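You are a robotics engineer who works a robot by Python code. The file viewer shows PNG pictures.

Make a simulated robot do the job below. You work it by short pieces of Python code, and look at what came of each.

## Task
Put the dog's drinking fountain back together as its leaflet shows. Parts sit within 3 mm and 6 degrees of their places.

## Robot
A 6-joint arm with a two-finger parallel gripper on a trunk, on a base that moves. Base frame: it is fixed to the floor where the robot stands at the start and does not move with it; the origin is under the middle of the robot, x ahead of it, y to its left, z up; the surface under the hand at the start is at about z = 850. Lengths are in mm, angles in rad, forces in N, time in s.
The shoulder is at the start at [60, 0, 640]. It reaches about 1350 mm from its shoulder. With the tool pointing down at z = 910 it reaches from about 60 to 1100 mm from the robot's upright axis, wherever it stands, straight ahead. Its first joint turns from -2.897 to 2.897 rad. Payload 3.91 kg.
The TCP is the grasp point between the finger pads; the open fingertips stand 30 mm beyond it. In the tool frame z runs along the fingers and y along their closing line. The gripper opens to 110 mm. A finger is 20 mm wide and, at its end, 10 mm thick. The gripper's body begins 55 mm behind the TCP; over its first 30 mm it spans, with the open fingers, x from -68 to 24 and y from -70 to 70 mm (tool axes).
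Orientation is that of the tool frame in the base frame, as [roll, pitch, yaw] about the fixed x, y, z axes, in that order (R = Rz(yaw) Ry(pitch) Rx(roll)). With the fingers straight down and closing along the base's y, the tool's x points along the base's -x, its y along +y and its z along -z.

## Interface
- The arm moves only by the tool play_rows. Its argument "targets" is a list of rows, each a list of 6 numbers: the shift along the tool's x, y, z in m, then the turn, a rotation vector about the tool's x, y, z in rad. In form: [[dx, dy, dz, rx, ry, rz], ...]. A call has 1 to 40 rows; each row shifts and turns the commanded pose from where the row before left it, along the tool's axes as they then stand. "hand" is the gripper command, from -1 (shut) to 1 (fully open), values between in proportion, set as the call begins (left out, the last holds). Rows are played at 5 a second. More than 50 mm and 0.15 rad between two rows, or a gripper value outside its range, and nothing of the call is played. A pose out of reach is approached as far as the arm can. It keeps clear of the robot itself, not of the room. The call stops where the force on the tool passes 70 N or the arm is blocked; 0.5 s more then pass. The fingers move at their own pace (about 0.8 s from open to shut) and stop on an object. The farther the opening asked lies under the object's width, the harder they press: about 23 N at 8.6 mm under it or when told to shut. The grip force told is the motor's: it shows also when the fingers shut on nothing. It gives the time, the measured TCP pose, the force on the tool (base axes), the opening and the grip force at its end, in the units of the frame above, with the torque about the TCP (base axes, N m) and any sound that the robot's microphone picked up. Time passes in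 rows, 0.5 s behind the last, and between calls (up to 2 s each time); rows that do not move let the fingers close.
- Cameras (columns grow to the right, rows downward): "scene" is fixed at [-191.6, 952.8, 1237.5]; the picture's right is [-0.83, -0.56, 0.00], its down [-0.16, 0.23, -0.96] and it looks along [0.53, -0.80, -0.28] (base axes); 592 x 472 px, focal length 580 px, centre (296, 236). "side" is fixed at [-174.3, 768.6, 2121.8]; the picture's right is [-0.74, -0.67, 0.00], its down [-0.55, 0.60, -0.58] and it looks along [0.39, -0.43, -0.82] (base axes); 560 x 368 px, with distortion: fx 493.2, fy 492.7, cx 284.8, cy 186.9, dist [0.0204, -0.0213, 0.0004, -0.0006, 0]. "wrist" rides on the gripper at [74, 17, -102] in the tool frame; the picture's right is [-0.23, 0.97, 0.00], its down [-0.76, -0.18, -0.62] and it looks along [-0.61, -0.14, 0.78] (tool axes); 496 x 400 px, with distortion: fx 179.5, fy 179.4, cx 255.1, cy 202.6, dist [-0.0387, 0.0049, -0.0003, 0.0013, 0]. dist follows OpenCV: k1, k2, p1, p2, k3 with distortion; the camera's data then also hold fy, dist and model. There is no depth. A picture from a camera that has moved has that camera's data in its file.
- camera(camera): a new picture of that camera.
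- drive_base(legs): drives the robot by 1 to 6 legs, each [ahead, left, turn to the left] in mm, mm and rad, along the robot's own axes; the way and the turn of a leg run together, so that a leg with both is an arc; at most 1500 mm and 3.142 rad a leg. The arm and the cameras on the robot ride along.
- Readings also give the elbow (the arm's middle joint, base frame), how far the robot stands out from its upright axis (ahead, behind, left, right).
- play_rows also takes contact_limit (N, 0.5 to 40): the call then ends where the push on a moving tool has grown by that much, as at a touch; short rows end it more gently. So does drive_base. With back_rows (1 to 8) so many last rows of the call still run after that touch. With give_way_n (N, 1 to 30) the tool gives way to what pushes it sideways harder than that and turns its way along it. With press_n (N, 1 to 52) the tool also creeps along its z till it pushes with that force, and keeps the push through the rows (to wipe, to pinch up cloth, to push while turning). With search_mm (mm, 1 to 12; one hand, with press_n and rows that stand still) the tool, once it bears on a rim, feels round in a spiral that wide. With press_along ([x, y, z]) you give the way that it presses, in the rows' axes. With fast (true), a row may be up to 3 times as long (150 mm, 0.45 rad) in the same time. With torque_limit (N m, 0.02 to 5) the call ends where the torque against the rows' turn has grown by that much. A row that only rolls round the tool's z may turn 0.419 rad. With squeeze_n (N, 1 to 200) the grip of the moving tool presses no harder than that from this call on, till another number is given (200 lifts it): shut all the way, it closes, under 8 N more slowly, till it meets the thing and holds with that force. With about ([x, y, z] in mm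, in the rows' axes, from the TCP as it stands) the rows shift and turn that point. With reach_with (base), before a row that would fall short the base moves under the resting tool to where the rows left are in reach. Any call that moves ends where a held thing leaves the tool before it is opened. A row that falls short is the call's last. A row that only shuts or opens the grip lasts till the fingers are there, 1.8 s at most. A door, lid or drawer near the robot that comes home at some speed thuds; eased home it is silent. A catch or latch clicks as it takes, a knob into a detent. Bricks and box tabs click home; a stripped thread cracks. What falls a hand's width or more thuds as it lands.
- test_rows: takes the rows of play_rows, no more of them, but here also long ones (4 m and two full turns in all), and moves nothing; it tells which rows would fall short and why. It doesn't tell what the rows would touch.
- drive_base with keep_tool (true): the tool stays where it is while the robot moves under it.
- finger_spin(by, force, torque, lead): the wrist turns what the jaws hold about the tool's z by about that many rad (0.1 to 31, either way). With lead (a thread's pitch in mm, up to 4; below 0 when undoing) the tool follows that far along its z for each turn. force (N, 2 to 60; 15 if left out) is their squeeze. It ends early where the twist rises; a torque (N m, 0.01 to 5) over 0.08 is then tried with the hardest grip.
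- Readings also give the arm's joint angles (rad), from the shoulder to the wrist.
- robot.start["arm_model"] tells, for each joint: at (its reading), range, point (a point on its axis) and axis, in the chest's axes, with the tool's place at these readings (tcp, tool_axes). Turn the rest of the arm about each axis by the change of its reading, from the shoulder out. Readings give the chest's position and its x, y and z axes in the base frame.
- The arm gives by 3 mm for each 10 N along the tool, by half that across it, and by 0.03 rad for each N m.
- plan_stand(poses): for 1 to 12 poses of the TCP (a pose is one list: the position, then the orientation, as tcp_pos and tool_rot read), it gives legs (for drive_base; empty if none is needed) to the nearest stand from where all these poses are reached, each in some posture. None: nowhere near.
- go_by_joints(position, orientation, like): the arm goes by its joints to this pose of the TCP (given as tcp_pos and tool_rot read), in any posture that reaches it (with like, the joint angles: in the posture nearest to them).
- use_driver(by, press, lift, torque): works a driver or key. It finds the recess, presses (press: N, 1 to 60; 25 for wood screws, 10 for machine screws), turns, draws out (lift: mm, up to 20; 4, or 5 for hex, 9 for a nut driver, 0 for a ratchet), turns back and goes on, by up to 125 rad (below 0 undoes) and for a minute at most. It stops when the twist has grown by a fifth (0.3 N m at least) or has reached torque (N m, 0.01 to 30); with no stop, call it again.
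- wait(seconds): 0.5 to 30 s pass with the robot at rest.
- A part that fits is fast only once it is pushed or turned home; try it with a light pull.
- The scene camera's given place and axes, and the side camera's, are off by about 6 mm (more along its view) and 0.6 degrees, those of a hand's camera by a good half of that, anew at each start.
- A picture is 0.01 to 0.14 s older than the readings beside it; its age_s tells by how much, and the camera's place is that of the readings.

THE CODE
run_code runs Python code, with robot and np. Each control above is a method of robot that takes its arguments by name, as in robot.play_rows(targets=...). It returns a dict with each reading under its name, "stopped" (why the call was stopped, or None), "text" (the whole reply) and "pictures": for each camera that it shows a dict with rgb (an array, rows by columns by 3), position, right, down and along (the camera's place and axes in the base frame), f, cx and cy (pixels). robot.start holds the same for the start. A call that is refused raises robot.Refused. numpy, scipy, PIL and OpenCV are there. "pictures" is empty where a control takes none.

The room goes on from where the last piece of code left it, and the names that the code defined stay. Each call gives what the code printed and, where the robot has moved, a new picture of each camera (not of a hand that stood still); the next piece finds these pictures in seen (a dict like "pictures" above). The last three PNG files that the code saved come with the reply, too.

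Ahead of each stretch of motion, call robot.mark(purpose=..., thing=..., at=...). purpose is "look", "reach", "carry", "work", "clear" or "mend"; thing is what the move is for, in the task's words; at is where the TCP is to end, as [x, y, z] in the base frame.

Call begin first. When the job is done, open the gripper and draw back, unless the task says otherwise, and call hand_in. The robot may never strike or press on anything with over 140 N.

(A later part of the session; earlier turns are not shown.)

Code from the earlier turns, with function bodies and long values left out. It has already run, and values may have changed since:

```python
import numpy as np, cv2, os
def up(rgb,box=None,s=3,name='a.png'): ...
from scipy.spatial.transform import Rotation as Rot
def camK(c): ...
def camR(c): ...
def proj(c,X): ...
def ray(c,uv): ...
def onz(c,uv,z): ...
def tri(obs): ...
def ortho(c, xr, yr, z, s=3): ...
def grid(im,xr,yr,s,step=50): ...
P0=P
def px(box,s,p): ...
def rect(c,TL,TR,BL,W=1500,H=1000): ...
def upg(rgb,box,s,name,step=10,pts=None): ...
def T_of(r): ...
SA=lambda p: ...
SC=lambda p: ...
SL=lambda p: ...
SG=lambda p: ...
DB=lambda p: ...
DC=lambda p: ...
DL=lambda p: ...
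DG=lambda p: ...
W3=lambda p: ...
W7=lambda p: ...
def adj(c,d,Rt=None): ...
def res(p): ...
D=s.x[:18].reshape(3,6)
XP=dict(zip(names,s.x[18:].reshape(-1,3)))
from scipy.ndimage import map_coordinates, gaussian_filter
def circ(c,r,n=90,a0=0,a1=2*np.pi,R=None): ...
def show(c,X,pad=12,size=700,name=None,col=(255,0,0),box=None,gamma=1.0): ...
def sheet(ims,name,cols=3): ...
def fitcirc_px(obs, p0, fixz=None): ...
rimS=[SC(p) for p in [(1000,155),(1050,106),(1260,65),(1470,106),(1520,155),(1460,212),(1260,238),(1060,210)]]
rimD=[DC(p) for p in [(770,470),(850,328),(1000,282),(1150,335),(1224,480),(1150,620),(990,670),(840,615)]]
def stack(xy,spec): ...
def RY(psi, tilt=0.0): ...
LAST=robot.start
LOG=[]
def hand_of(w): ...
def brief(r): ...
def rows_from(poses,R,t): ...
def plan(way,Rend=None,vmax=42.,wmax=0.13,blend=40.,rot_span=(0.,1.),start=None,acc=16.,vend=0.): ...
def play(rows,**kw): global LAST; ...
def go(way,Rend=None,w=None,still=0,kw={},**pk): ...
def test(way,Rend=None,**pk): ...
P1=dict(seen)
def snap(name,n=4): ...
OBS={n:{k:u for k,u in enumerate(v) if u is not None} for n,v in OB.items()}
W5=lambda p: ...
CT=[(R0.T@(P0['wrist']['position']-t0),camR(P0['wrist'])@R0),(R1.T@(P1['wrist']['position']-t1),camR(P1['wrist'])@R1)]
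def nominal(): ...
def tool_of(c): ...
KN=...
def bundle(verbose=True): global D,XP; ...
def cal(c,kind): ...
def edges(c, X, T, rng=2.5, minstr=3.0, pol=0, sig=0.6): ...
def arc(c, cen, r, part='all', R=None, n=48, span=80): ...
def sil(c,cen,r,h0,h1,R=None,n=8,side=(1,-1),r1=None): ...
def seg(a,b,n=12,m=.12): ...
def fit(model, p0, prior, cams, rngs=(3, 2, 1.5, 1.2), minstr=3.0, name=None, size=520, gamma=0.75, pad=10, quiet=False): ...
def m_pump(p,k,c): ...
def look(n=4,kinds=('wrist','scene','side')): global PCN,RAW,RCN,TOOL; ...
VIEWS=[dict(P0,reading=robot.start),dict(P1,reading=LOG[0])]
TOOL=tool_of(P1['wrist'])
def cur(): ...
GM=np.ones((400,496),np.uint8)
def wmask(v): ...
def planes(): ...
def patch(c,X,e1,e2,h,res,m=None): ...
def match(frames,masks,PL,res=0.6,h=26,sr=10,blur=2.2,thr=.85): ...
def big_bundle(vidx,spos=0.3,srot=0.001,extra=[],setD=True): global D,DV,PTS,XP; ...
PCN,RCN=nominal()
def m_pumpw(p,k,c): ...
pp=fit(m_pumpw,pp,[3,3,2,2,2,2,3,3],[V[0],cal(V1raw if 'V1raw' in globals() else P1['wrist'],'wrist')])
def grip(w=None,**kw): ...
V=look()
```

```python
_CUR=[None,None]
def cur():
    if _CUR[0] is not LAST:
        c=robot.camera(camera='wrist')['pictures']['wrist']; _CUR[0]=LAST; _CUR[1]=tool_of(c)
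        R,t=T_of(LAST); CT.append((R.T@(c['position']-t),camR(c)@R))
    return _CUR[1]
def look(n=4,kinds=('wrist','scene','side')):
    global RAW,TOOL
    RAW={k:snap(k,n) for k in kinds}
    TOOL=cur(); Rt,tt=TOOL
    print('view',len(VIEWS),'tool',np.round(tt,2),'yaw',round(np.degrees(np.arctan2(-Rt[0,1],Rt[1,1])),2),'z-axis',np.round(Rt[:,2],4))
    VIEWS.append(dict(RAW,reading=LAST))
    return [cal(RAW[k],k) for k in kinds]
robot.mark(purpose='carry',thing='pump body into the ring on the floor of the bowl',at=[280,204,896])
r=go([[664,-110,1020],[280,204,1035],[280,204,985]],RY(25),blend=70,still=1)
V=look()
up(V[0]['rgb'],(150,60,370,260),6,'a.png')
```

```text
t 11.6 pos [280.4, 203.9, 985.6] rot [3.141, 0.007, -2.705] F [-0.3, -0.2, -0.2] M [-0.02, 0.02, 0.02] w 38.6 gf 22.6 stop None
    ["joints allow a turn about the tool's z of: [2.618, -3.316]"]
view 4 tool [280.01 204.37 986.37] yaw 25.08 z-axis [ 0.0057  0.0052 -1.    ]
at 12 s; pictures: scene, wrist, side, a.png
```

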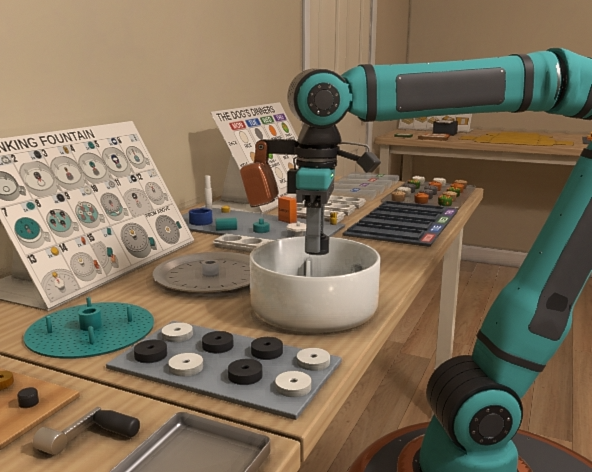

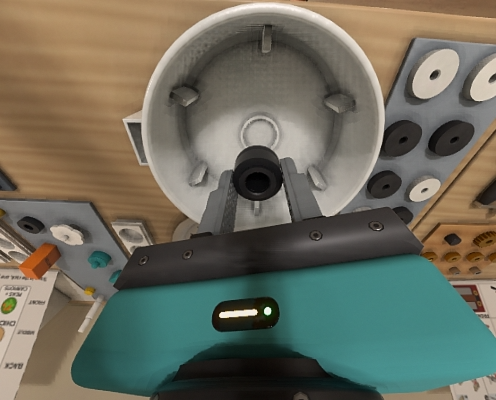

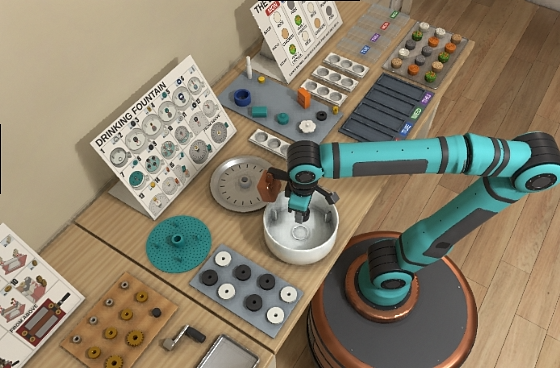

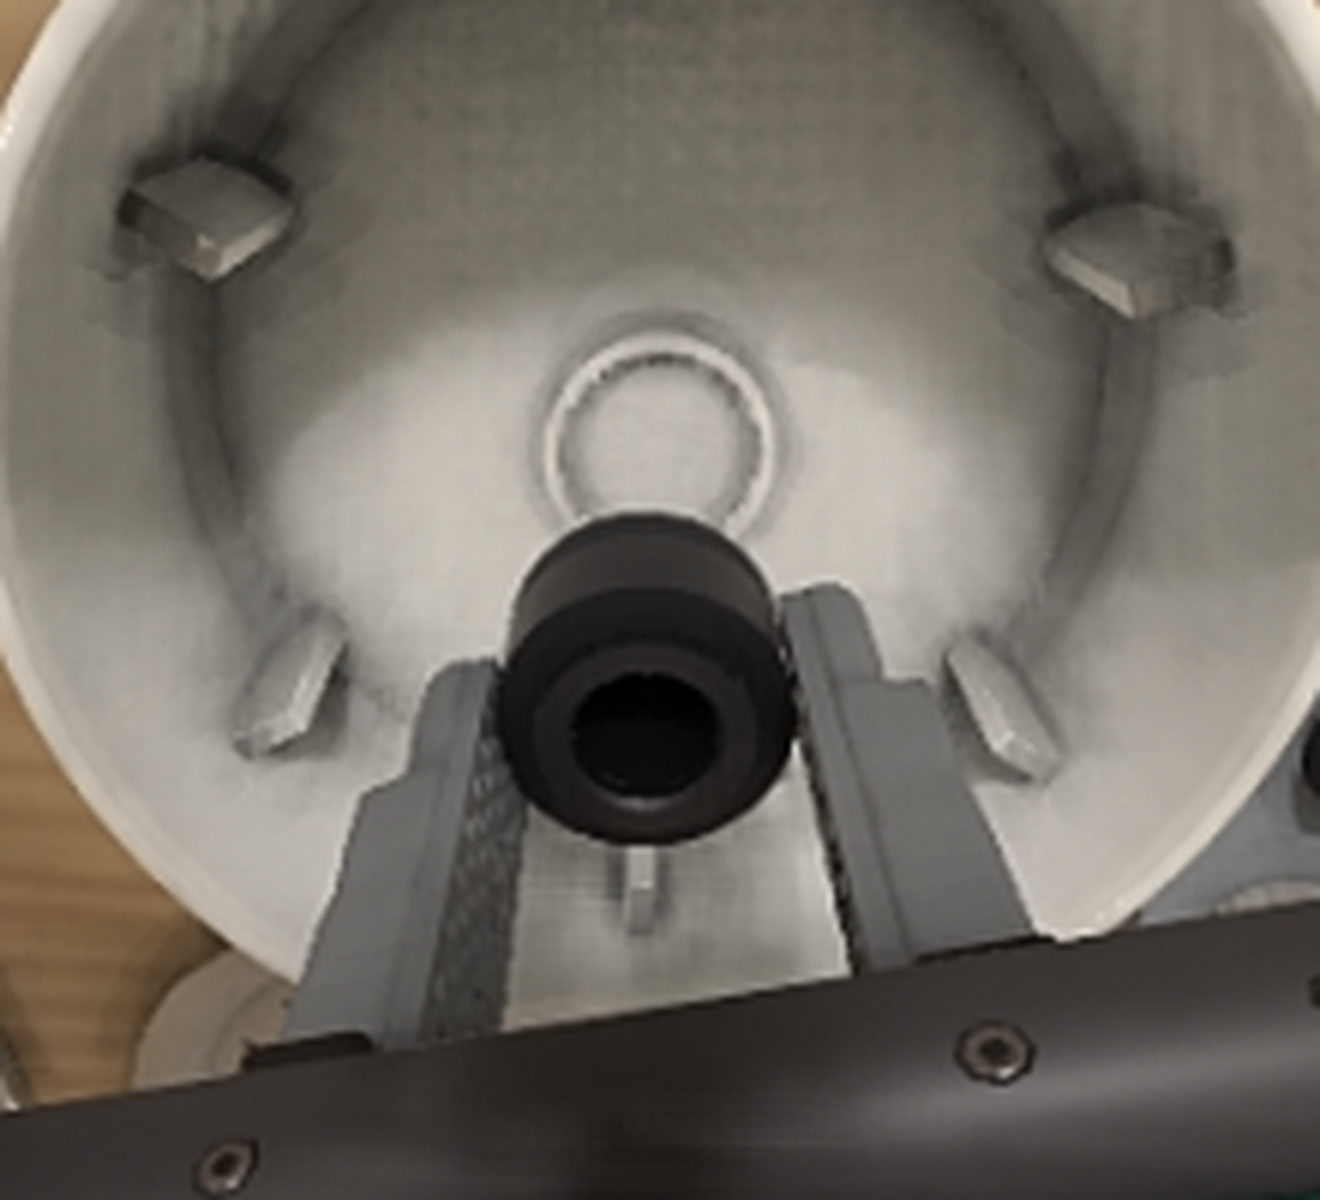

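```python
def wmask(v,held=0):
    m=GM.copy(); c=cal(v['wrist'],'wrist'); R,t=tool_of(v['wrist']); h=v['reading']['gripper_width']/2
    for sg in (1,-1):
        B=np.array([[x,sg*(h+y),z] for x in (-12,12) for y in (-1,17) for z in (-50,32)])
        cv2.fillConvexPoly(m,cv2.convexHull(proj(c,B@R.T+t).astype(np.int32)),0)
    return m
def rz(a): return Rot.from_euler('z',a,degrees=True).as_matrix()
G={}   # name: [value, prior value, sigma]
def gp(n,v,s): G[n]=np.array(v,float); GP[n]=(np.array(v,float),np.array(s,float)*np.ones(len(v)))
GP={}
gp('Dscene',D[0],1);gp('Dside',D[1],1);gp('Dwrist',D[2],1)
for n,s in (('Dscene',1),('Dside',1),('Dwrist',.55)): GP[n]=(np.zeros(6),np.array([4,4,7,.007,.007,.007])*s)
FRM={'scene':('Dscene',VIEWS[4]['scene'],None),'side':('Dside',VIEWS[4]['side'],None),'scene0':('Dscene',P0['scene'],None),'side0':('Dside',P0['side'],None)}
def addframe(i):
    FRM[i]=('Dwrist',VIEWS[i]['wrist'],wmask(VIEWS[i])); gp('f%d'%i,np.zeros(6),[.15]*3+[.0004]*3)
for i in range(5): addframe(i)
def gcam(f,g):
    d,c,m=FRM[f]
    if d=='Dwrist': c=adj(c,g['f%d'%f])
    return adj(c,g[d])
TERMS=[]  # (frame, param names, fn(g,c))
def term(frames,pn,fn):
    for f in frames: TERMS.append((f,pn,fn))
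gp('discdim',[23,4.5,868.5,865.5],[2,2,3,3]); BLK=[1,2,4,5]
for i in range(8):
    gp('disc%d'%i,XP['disc%d'%i][:2],3)
    fn=lambda g,c,i=i:[arc(c,[*g['disc%d'%i],g['discdim'][2 if i in BLK else 3]],g['discdim'][0],'far',span=75,n=40),arc(c,[*g['disc%d'%i],g['discdim'][2 if i in BLK else 3]],g['discdim'][0],'near',span=60,n=30)]
    term(['scene','side']+([4] if i in (2,3,4,5,6) else []),['disc%d'%i,'discdim'],fn)
gp('pump',[663.7,-110.2,882,14.2,20,877.5],[3,3,3,1,1,3])
term([1,2,3],['pump'],lambda g,c:[arc(c,g['pump'][:3],g['pump'][3]),arc(c,[*g['pump'][:2],g['pump'][5]],g['pump'][4],'far',span=60)])
gp('cover',[616,-88.5,872,20,885,5.5],[3,3,3,1,3,1])
term([0,1,2,3],['cover'],lambda g,c:[arc(c,g['cover'][:3],g['cover'][3],'far',span=85,n=60),arc(c,[*g['cover'][:2],g['cover'][4]],g['cover'][5],'far',span=80,n=20)])
gp('lid',[527,184.6,862,108],[3,3,4,4])
term([0],['lid'],lambda g,c:[arc(c,g['lid'][:3],g['lid'][3],n=120)])
term(['side0'],['lid'],lambda g,c:[arc(c,g['lid'][:3],g['lid'][3],'far',n=100)])
term(['scene0'],['lid'],lambda g,c:[arc(c,g['lid'][:3],g['lid'][3],(200,300),n=120)])
def rectpts(p):
    x,y,z,a,l,w=p; R=rz(a); return [np.array([x,y,z])+R@[u,v,0] for u,v in ((0,0),(l,0),(l,-w),(0,-w))]
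gp('mat1',[453.2,-60,854.5,9.3,412,197],[3,3,3,1,6,4]); gp('mat2',[129,482,854.3,9.6,277.5,146.5],[3,3,3,1,4,4])
def recte(n,which,k=30):
    def fn(g,c):
        Q=rectpts(g[n]); return [seg(Q[i],Q[(i+1)%4],k,.04) for i in which]
    return fn
term([0],['mat1'],recte('mat1',[0,2,3])); term([1,2,3],['mat1'],recte('mat1',[0,2],60)); term(['side'],['mat1'],recte('mat1',[1,2,3])); term([4],['mat1'],recte('mat1',[2]))
term(['side','scene'],['mat2'],recte('mat2',[1,2,3])); term([4],['mat2'],recte('mat2',[2,3],40))
gp('bowl',[280,204,939,108],[3,3,4,4])
term([4],['bowl'],lambda g,c:[arc(c,g['bowl'][:3],g['bowl'][3],n=140)])
term(['side0','scene0'],['bowl'],lambda g,c:[arc(c,g['bowl'][:3],g['bowl'][3],'far',span=70,n=100)])
def gfit(rngs=(3,2,1.5,1.2),pts=None):
    global D
    keys=list(G); off=dict(zip(keys,np.cumsum([0]+[len(G[k]) for k in keys]))); N=sum(len(G[k]) for k in keys)
    for rg in rngs:
        E=[]
        for f,pn,fn in TERMS:
            raw=FRM[f][1]
            if ('_f',.6) not in raw: raw[('_f',.6)]=np.stack([gaussian_filter(raw['rgb'][...,k].astype(float),.6) for k in range(3)],-1)
            c=gcam(f,G); ee=[]
            for e in fn(G,c):
                uv,nn,ok,st=edges(c,e[0],e[1],rg,4.,e[2] if len(e)>2 else 0)
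                ok&=((e[0]-c['position'])@camR(c)[2])>0.45*np.linalg.norm(e[0]-c['position'],axis=1)
                m=FRM[f][2]
                if m is not None and not getattr(fn,'nomask',0): ok&=m[np.clip(uv[:,1],0,399).astype(int),np.clip(uv[:,0],0,495).astype(int)]>0
                ee.append((uv,nn,ok,np.minimum(1,np.sqrt(st/12))))
            E.append(ee)
        def tres(j,g):
            f,pn,fn=TERMS[j]; c=gcam(f,g)
            return np.concatenate([(((proj(c,e[0])-uv)*nn).sum(1)*w)[ok]/.35 for e,(uv,nn,ok,w) in zip(fn(g,c),E[j])])
        for it in range(2):
            H=np.zeros((N,N));b=np.zeros(N);allr=[]
            for j,(f,pn,fn) in enumerate(TERMS):
                r=tres(j,G); allr.append(r)
                if not len(r): continue
                ns=pn+[FRM[f][0]]+(['f%d'%f] if FRM[f][0]=='Dwrist' else []); cols=[];J=[]
                for n in ns:
                    for a in range(len(G[n])):
                        h=min(.01,GP[n][1][a]*.01); g=dict(G); g[n]=G[n].copy(); g[n][a]+=h; J.append((tres(j,g)-r)/h); cols.append(off[n]+a)
                J=np.array(J).T; w=1/(1+(r/(1 if rg<2.5 else 3))**2); H[np.ix_(cols,cols)]+=J.T@(J*w[:,None]); b[cols]+=J.T@(r*w)
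            for n in keys:
                ii=off[n]+np.arange(len(G[n])); H[ii,ii]+=1/GP[n][1]**2; b[ii]+=(G[n]-GP[n][0])/GP[n][1]**2
            d=-np.linalg.solve(H,b)
            for n in keys: G[n]=G[n]+d[off[n]:off[n]+len(G[n])]
    sd=np.sqrt(np.diag(np.linalg.inv(H)))
    for n in keys:
        sc=np.array([1,1,1,1e3,1e3,1e3]) if n[0]=='D' or (n[0]=='f' and n[1].isdigit()) else 1
        print(n,np.round(G[n]*sc,2).tolist(),'sd',np.round(sd[off[n]:off[n]+len(G[n])]*sc,2).tolist())
    print('med px',np.round(np.median(np.abs(np.concatenate(allr)))*.35,3))
    D=np.array([G['Dscene'],G['Dside'],G['Dwrist']])
def gshow(f,name=None,s=3,box=None):
    c=gcam(f,G); X=[e[0] for ff,pn,fn in TERMS if ff==f for e in fn(G,c)]
    X=np.vstack(X); X=X[((X-c['position'])@camR(c)[2])>0.45*np.linalg.norm(X-c['position'],axis=1)]
    box=box or (0,0,496,280)
    return show(c,[X],box=box,size=int((box[2]-box[0])*s),name=name,gamma=.8)
gshow(4,'a.png');gshow(2,'b.png');gshow(0,'c.png')
```

```text
at 12 s; pictures: a.png, b.png, c.png
```

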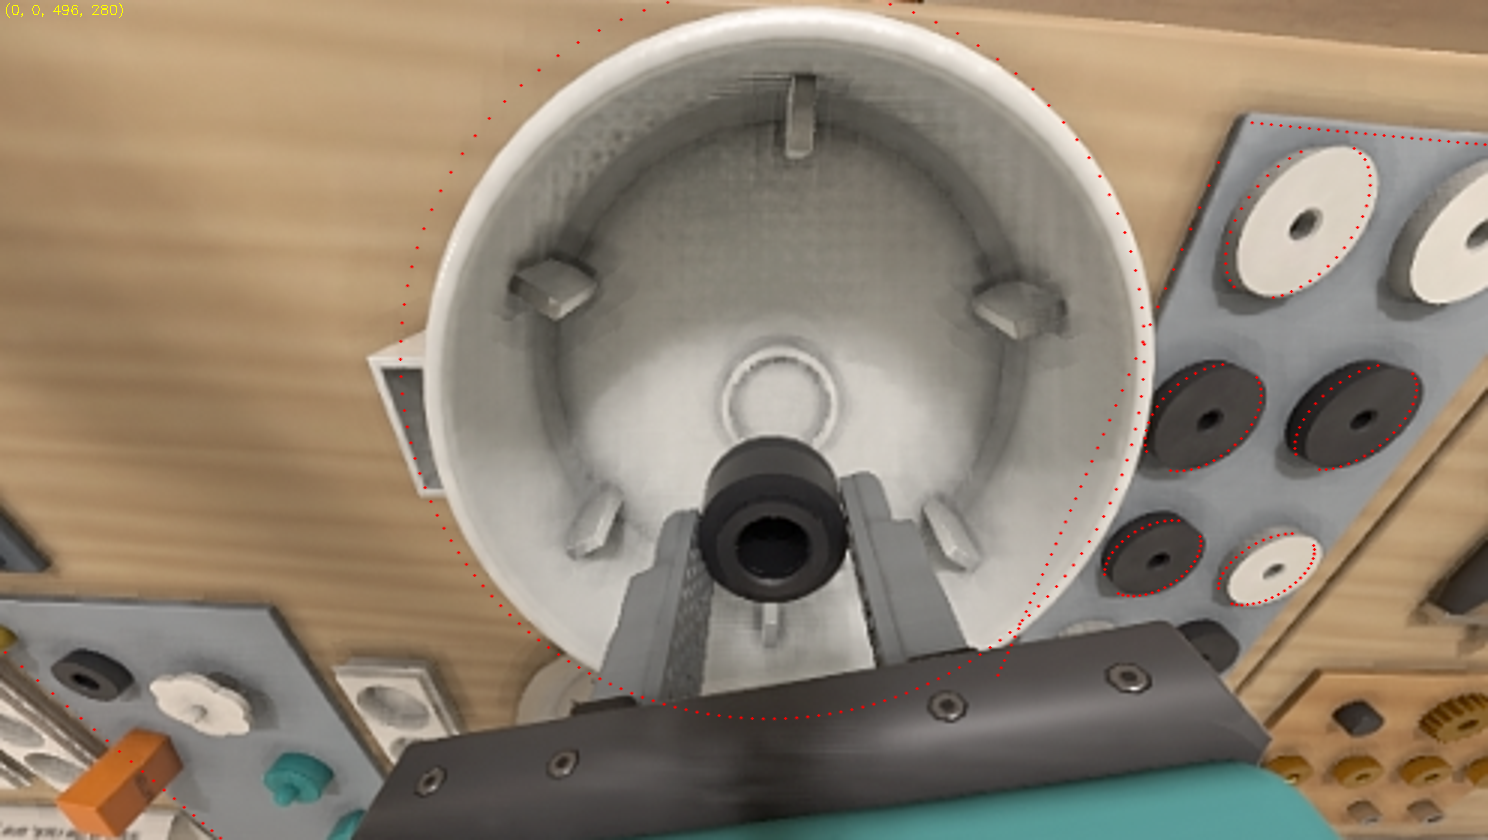

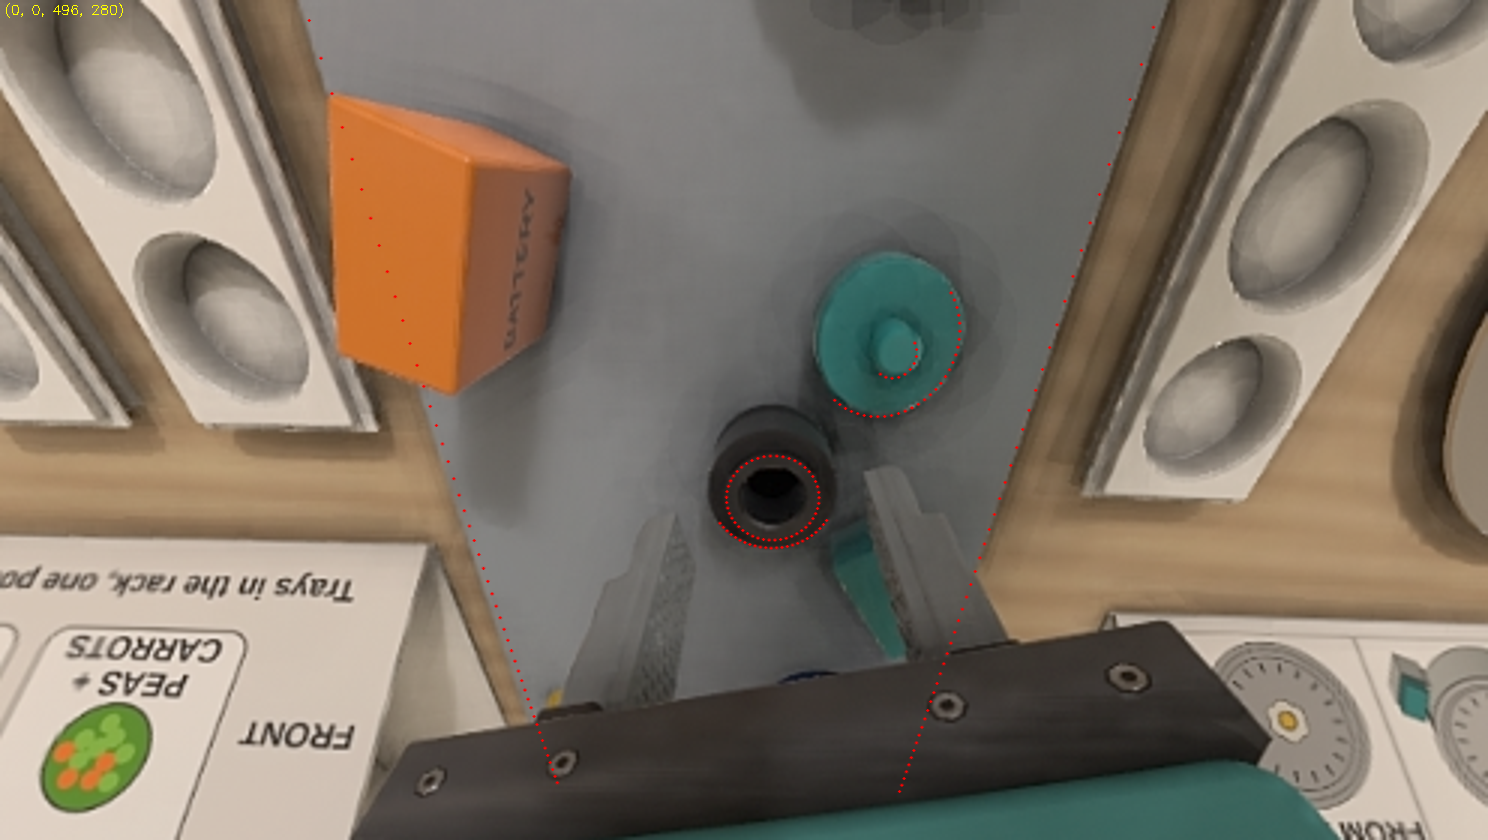

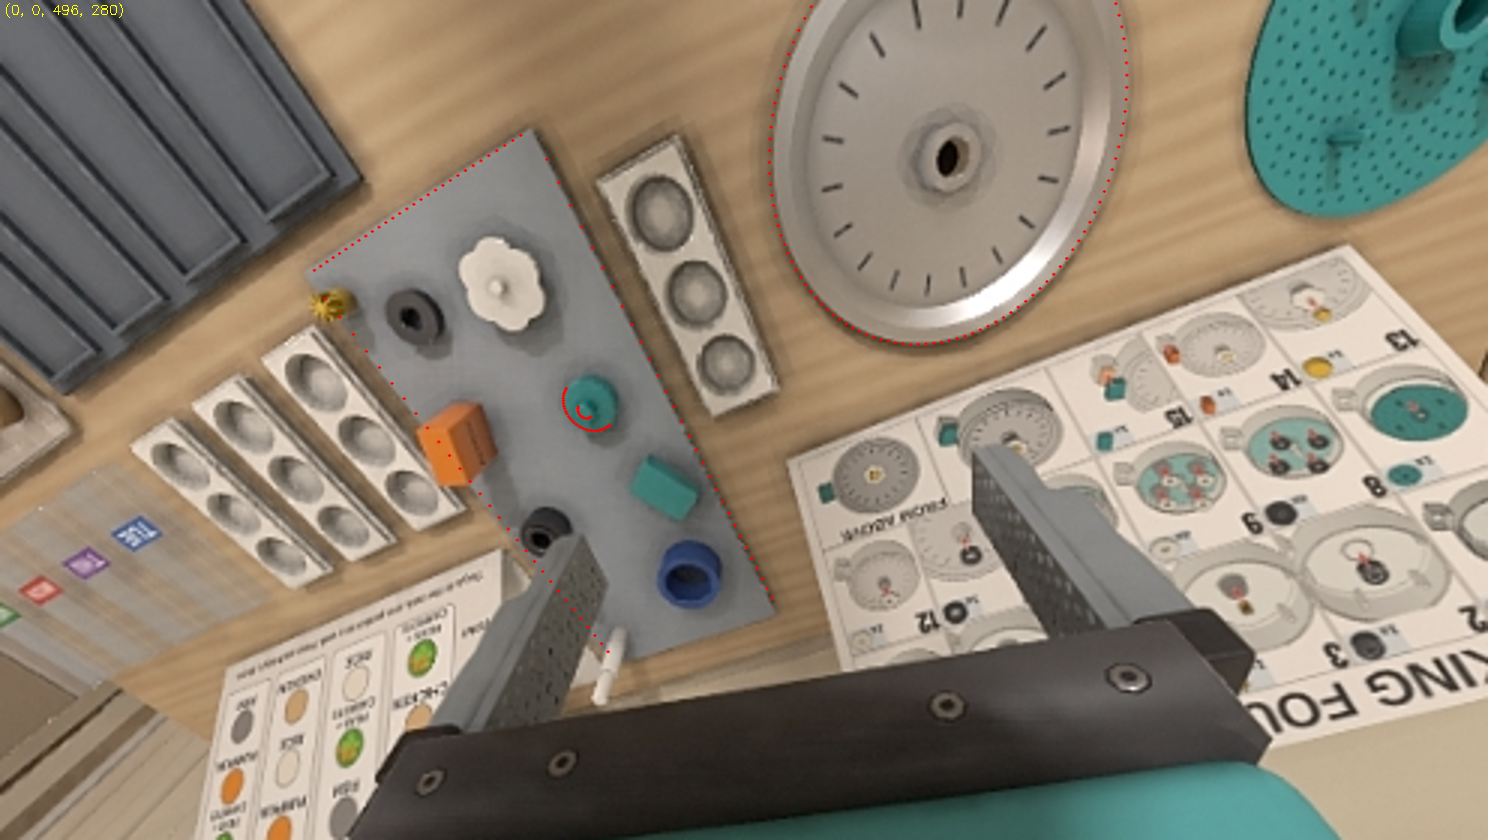

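```python
W4=gcam(4,G)
rimW=[W3(p) for p in [(425,370),(500,150),(810,8),(1075,140),(1154,350),(1100,540),(500,580)]]
bb=fitcirc_px([(gcam('scene',G),rimS),(gcam('side',G),rimD),(W4,rimW)],[280,200,935,108]); print(bb)
G['bowl']=bb[0].copy(); GP['bowl']=(bb[0].copy(),np.array([4.,4,5,5]))
gp('fing',[55,10,30],[.2,.3,.2]); gp('fing4',[19.6],[.7])
def fingfn(i,hn,sides):
    def fn(g,c):
        R,t=tool_of(adj(VIEWS[i]['wrist'],g['f%d'%i])); h=g[hn][0]; xw,zt=g['fing'][1:]; out=[]
        for sg,which in sides:
            F=lambda x,z:R@[x,sg*h,z]+t
            if 'f' in which: out.append(seg(F(-xw,zt if i==0 else 0),F(-xw,-15),16,.06))
            if 'n' in which: out.append(seg(F(xw,zt if i==0 else 10),F(xw,-30),20,.06))
            if 't' in which: out.append(seg(F(-xw,zt),F(xw,zt),12,.15))
        return out
    fn.nomask=1; return fn
term([0],['fing'],fingfn(0,'fing',[(1,'fnt'),(-1,'fnt')]))
term([4],['fing','fing4'],fingfn(4,'fing4',[(1,'fn'),(-1,'fn')]))
gfit((4,3,2,1.5,1.2))
gshow(4,'a.png');gshow(0,'b.png',6,(160,130,400,250));gshow('scene','c.png',4,(0,220,400,430))
```

```text
(array([279.1, 207.1, 940.6, 105.1]), np.float64(2.08))
Dscene [2.18, 1.37, -7.01, 5.43, 10.01, 3.24] sd [1.06, 0.97, 1.45, 0.95, 1.11, 0.69]
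Dside [-2.26, 5.48, 7.73, 0.58, -0.4, -1.9] sd [2.37, 1.78, 1.78, 1.18, 1.56, 1.11]
Dwrist [-1.01, 2.08, -3.37, 0.93, -1.74, -1.34] sd [0.09, 0.19, 0.47, 0.62, 0.6, 0.71]
f0 [0.09, -0.14, -0.01, -0.41, -0.22, -0.19] sd [0.14, 0.14, 0.15, 0.36, 0.34, 0.37]
f1 [-0.02, -0.28, -0.27, -0.4, -0.16, -0.02] sd [0.12, 0.12, 0.12, 0.38, 0.37, 0.37]
f2 [-0.37, 0.14, 0.02, 0.29, 0.47, 0.31] sd [0.11, 0.1, 0.11, 0.37, 0.36, 0.38]
f3 [0.18, 0.23, 0.23, 0.32, -0.17, -0.12] sd [0.11, 0.11, 0.11, 0.38, 0.37, 0.38]
f4 [-0.07, 0.03, 0.01, 0.09, 0.08, -0.02] sd [0.15, 0.14, 0.14, 0.37, 0.35, 0.38]
discdim [21.99, 4.5, 869.88, 867.06] sd [0.04, 2.0, 0.55, 0.55]
disc0 [381.92, 418.9] sd [0.43, 0.43]
disc1 [367.31, 482.87] sd [0.48, 0.5]
disc2 [310.44, 410.86] sd [0.37, 0.39]
disc3 [304.19, 479.88] sd [0.39, 0.48]
disc4 [242.65, 386.18] sd [0.33, 0.36]
disc5 [227.04, 452.85] sd [0.35, 0.45]
disc6 [174.57, 373.92] sd [0.33, 0.36]
disc7 [161.32, 440.12] sd [0.37, 0.46]
pump [662.99, -110.93, 883.64, 14.28, 19.79, 879.86] sd [0.28, 0.14, 0.56, 0.05, 0.24, 0.66]
cover [615.26, -88.1, 872.86, 19.79, 884.16, 5.78] sd [0.25, 0.18, 0.62, 0.13, 0.66, 0.14]
lid [526.48, 187.93, 857.54, 108.31] sd [0.38, 0.27, 0.63, 0.15]
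mat1 [452.08, -59.25, 855.82, 8.82, 418.01, 198.3] sd [0.35, 0.27, 0.5, 0.05, 0.62, 0.3]
mat2 [126.18, 482.1, 856.25, 9.68, 278.42, 145.49] sd [0.55, 2.37, 0.56, 0.08, 0.42, 2.41]
bowl [278.62, 208.09, 943.22, 103.91] sd [0.31, 0.18, 0.59, 0.26]
fing [55.03, 9.63, 30.04] sd [0.16, 0.06, 0.2]
fing4 [19.84] sd [0.07]
med px 0.107
at 12 s; pictures: a.png, b.png, c.png
```

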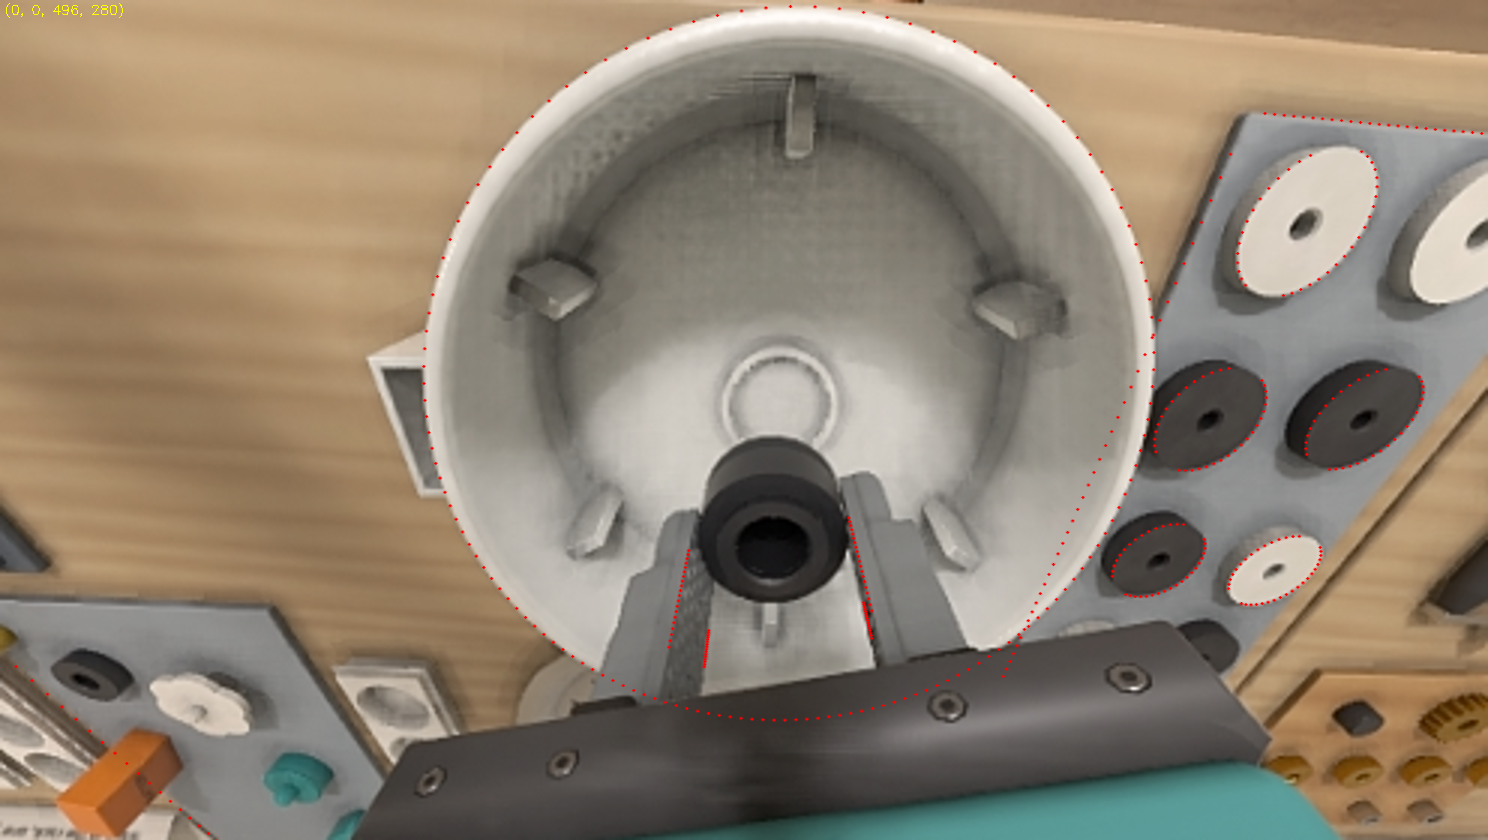

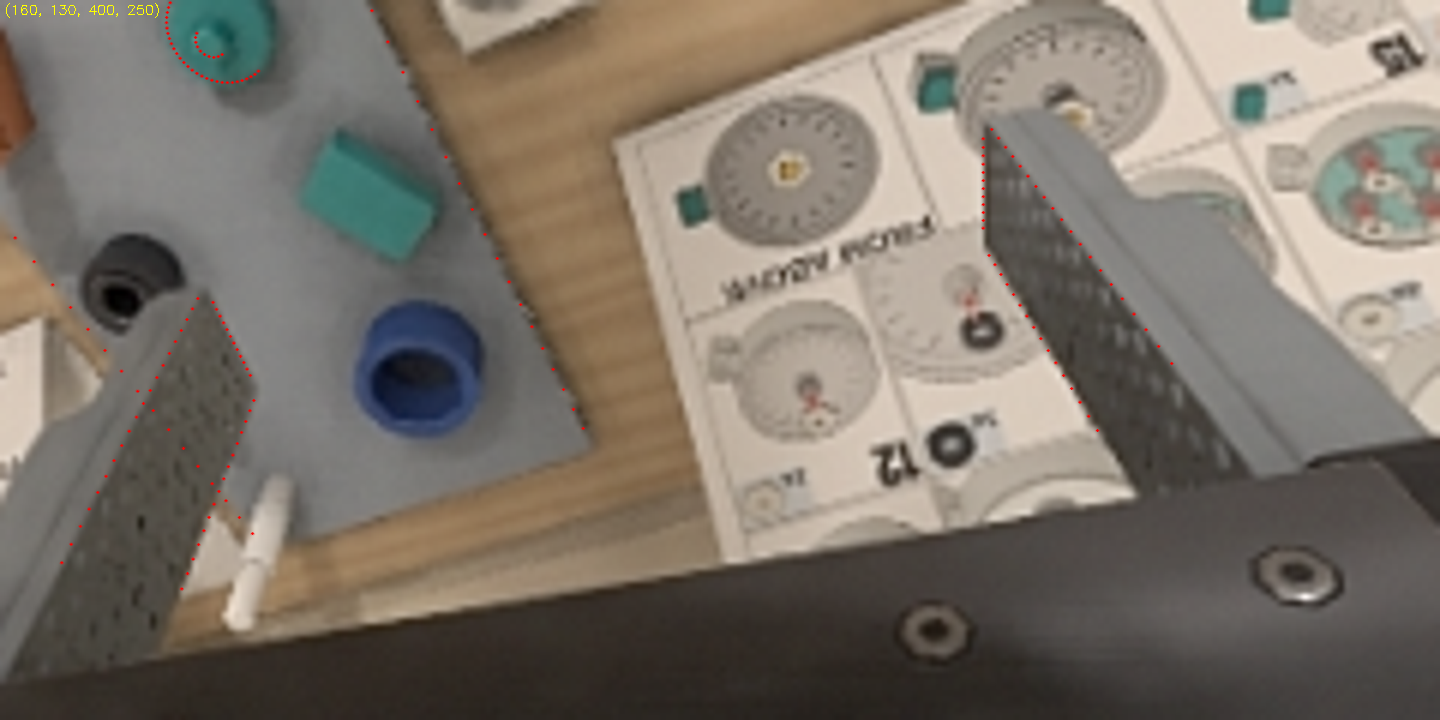

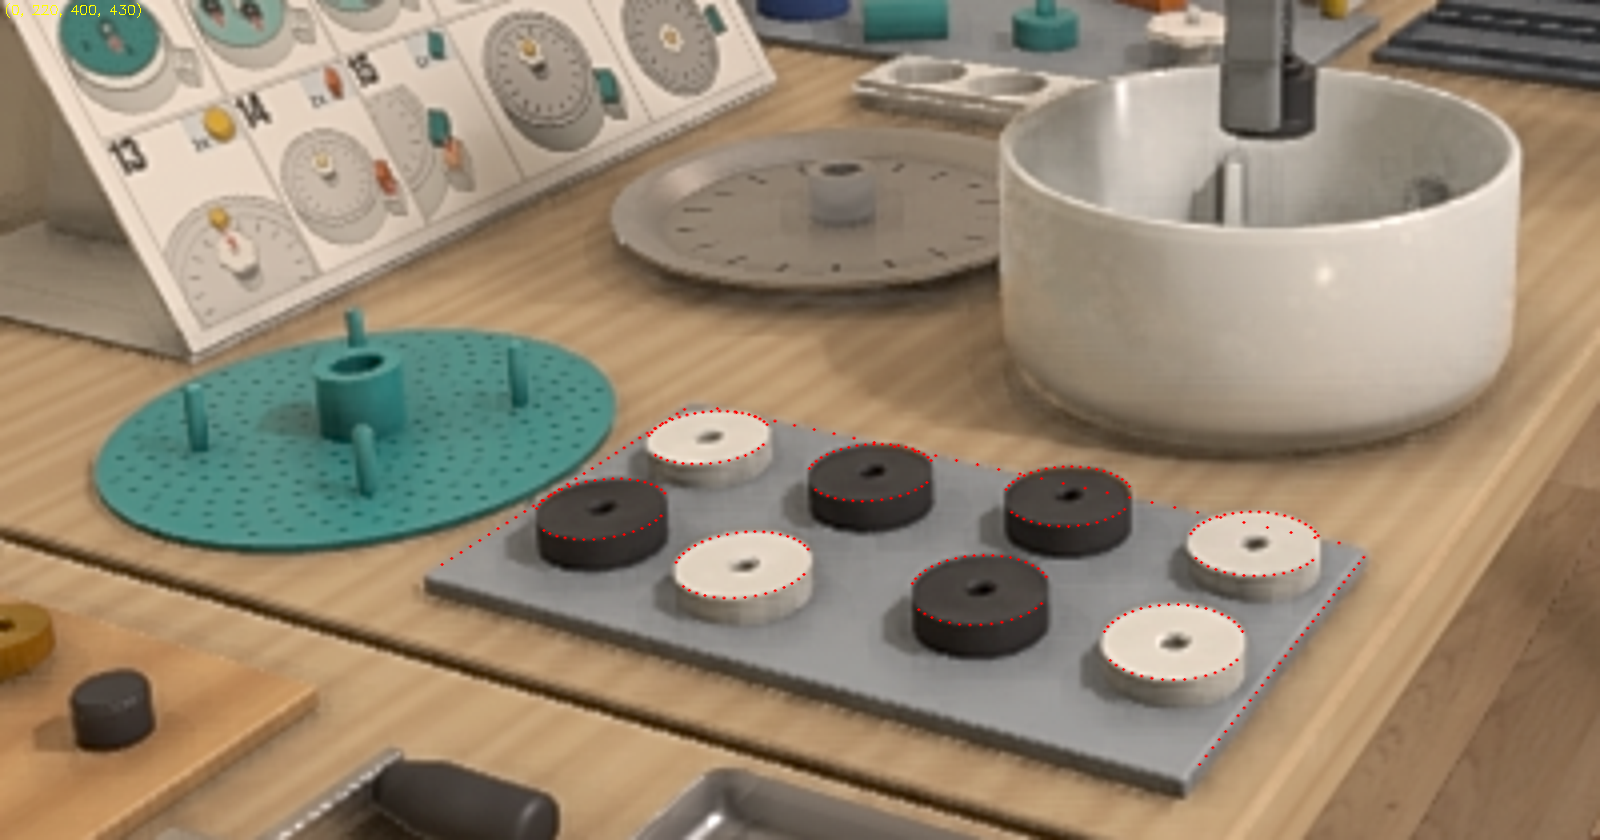

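```python
V=[cal(RAW[k],k) for k in ('wrist','scene','side')]
def intool(c,raw=None):
    # the camera expressed in the tool frame
    R,t=tool_of(raw or RAW['wrist']); c=dict(c); M=camR(c)@R
    c['position']=R.T@(c['position']-t); c['right'],c['down'],c['along']=M; return c
def m_hp(p,k,c):
    x,y,zb,rb,rn=p
    return [arc(c,[x,y,zb],rb,'near',span=70),arc(c,[x,y,zb-28],rn),arc(c,[x,y,zb-24],rb,'far',span=40),arc(c,[x,y,zb-24],rb,'near',span=70)]
hp=fit(m_hp,[0,0,40,20,14.2],[2,2,.5,.3,.3],[intool(V[0])],name='a.png',size=700,gamma=.6)
def m_ring(p,k,c):
    x,y,z,ro,ri=p
    if k==0: return [arc(c,[x,y,z],ro,(-130,130),n=60,)+(-1,),arc(c,[x,y,z],ri,(-130,130),n=60)+(1,)]
    return [arc(c,[x,y,z],ro,n=30),arc(c,[x,y,z],ri,n=30)]
def m_ring(p,k,c):
    x,y,z,ro,ri=p
    if k==0: return [arc(c,[x,y,z],ro,(-130,130),n=60,),arc(c,[x,y,z],ri,(-130,130),n=60)]
    return [arc(c,[x,y,z],ro,n=30),arc(c,[x,y,z],ri,n=30)]
rg=fit(m_ring,[278.6,208.1,861,25,21.5],[2,2,3,2,2],[V[0],cal(P0['side'],'side')],rngs=(1.5,1.2,1,1),name='b.png',size=700,gamma=1.5)
```

```text
fit [1.77, -0.32, 39.96, 19.85, 14.28] sd [0.28, 0.08, 0.46, 0.09, 0.08] n 116 med 0.08
fit [278.62, 208.07, 862.57, 24.36, 21.24] sd [0.2, 0.08, 0.56, 0.09, 0.11] n 135 med 0.14
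at 12 s; pictures: a.png, b.png
```

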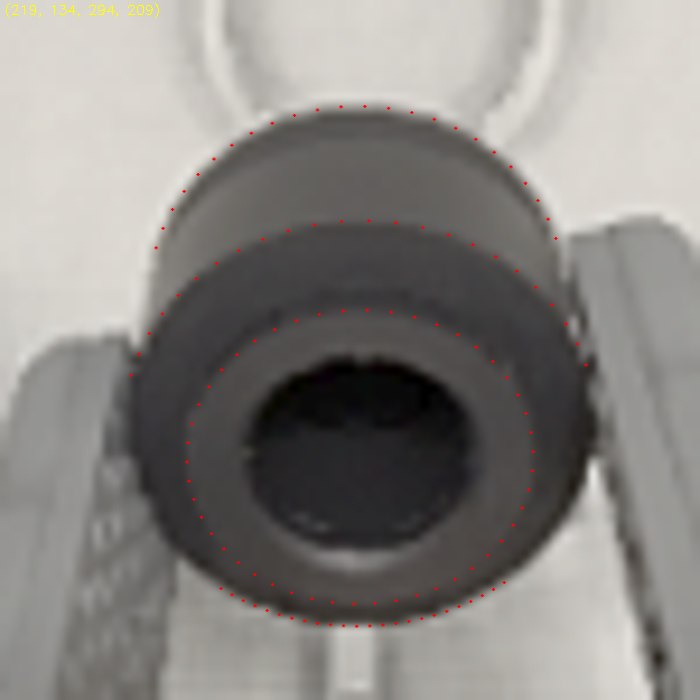

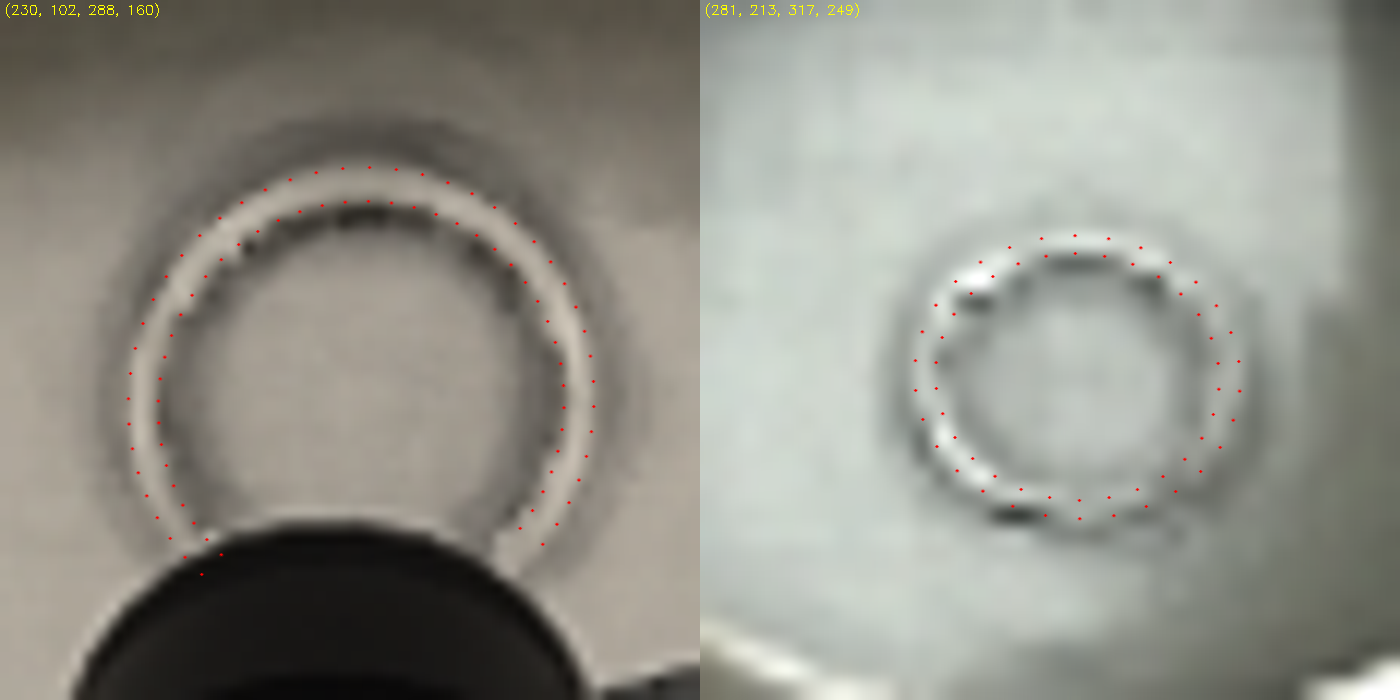

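```python
AX=np.array([278.6,208.1])
def tgt(off,p,R): return np.array(p,float)-R@np.array(off,float)
def where(off):
    R,t=cur(); return np.round(R@np.array(off,float)+t,2)
off=[hp[0],hp[1],hp[2]]
T=tgt(off,[*AX,869],RY(25))
r=go([T],RY(25),vmax=30,acc=10,still=1)
V=look(); print(where(off))
show(V[0],[circ([*AX,862.6],24.4,60)],pad=25,size=900,name='a.png');
```

```text
t 13.1 pos [280.1, 206.8, 907.4] rot [-3.142, 0.002, -2.703] F [-0.3, 1.0, 0.5] M [0.05, -0.14, 0.1] w 38.6 gf 23.0 stop None
    ["joints allow a turn about the tool's z of: [2.618, -3.316]"]
view 5 tool [279.6  208.18 909.35] yaw 25.1 z-axis [ 0.0037  0.0011 -1.    ]
[278.28 207.18 869.38]
at 13 s; pictures: scene, wrist, side, a.png
```

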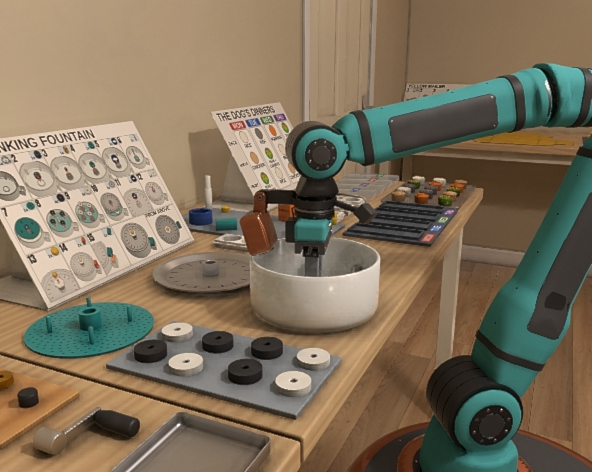

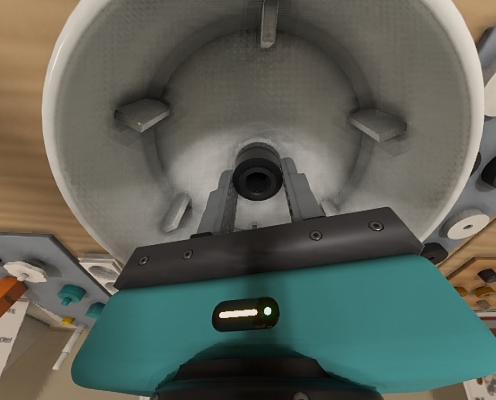

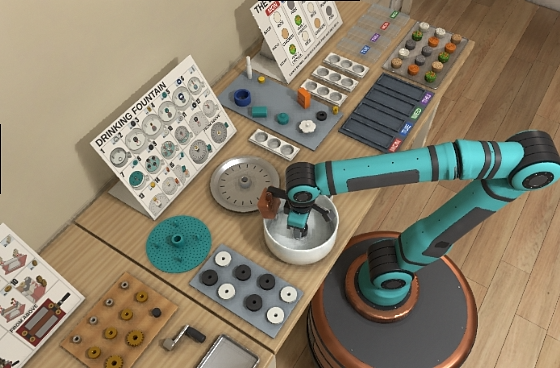

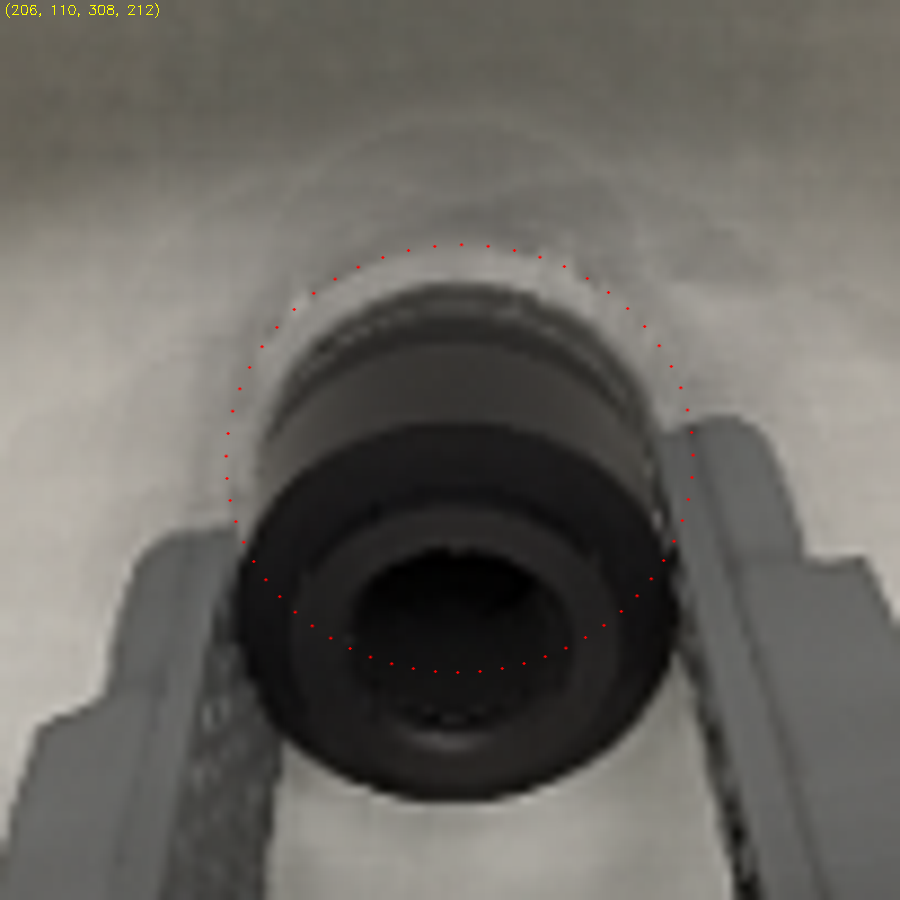

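```python
def insert(off,xy,zend,step=1.6,limit=6,fast_to=None,nlat=2,**kw):
    R,t=cur(); p=R@np.array(off,float)+t; d=np.array(xy)-p[:2]
    zs=[];z=p[2]
    while z>zend+1e-6:
        s=step if (fast_to is None or z<=fast_to+1e-6) else max(step,min(4.5,z-fast_to))
        z=max(zend,z-s); zs.append(z)
    poses=[(R,t+np.r_[d*min(1,(i+1)/nlat),zz-p[2]]) for i,zz in enumerate(zs)]
    r=play(rows_from(poses,R,t),contact_limit=limit,**kw); print('part at',where(off)); return r
r=insert(off,AX,853.5,step=1.6,limit=6)
V=look()
show(V[0],[circ([*AX,862.6],24.4,60)],pad=25,size=900,name='a.png');
```

```text
t 14.5 pos [279.1, 208.8, 905.4] rot [-3.139, 0.011, -2.71] F [0.0, -0.8, 1.6] M [0.1, -0.28, -0.12] w 38.6 gf 23.3 stop stopped in row 4: the force on the tool changed by as much as was asked; the commanded pose now lies on the row's line, as far along as the tool got
    ["joints allow a turn about the tool's z of: [2.618, -3.316]", "stopped in row 4: the force on the tool changed by as much as was asked; the commanded pose now lies on the row's line, as far along as the tool got"]
part at [278.57 207.95 866.93]
view 6 tool [279.55 208.91 906.91] yaw 24.82 z-axis [ 0.0123  0.0019 -0.9999]
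at 15 s; pictures: scene, wrist, side, a.png
```

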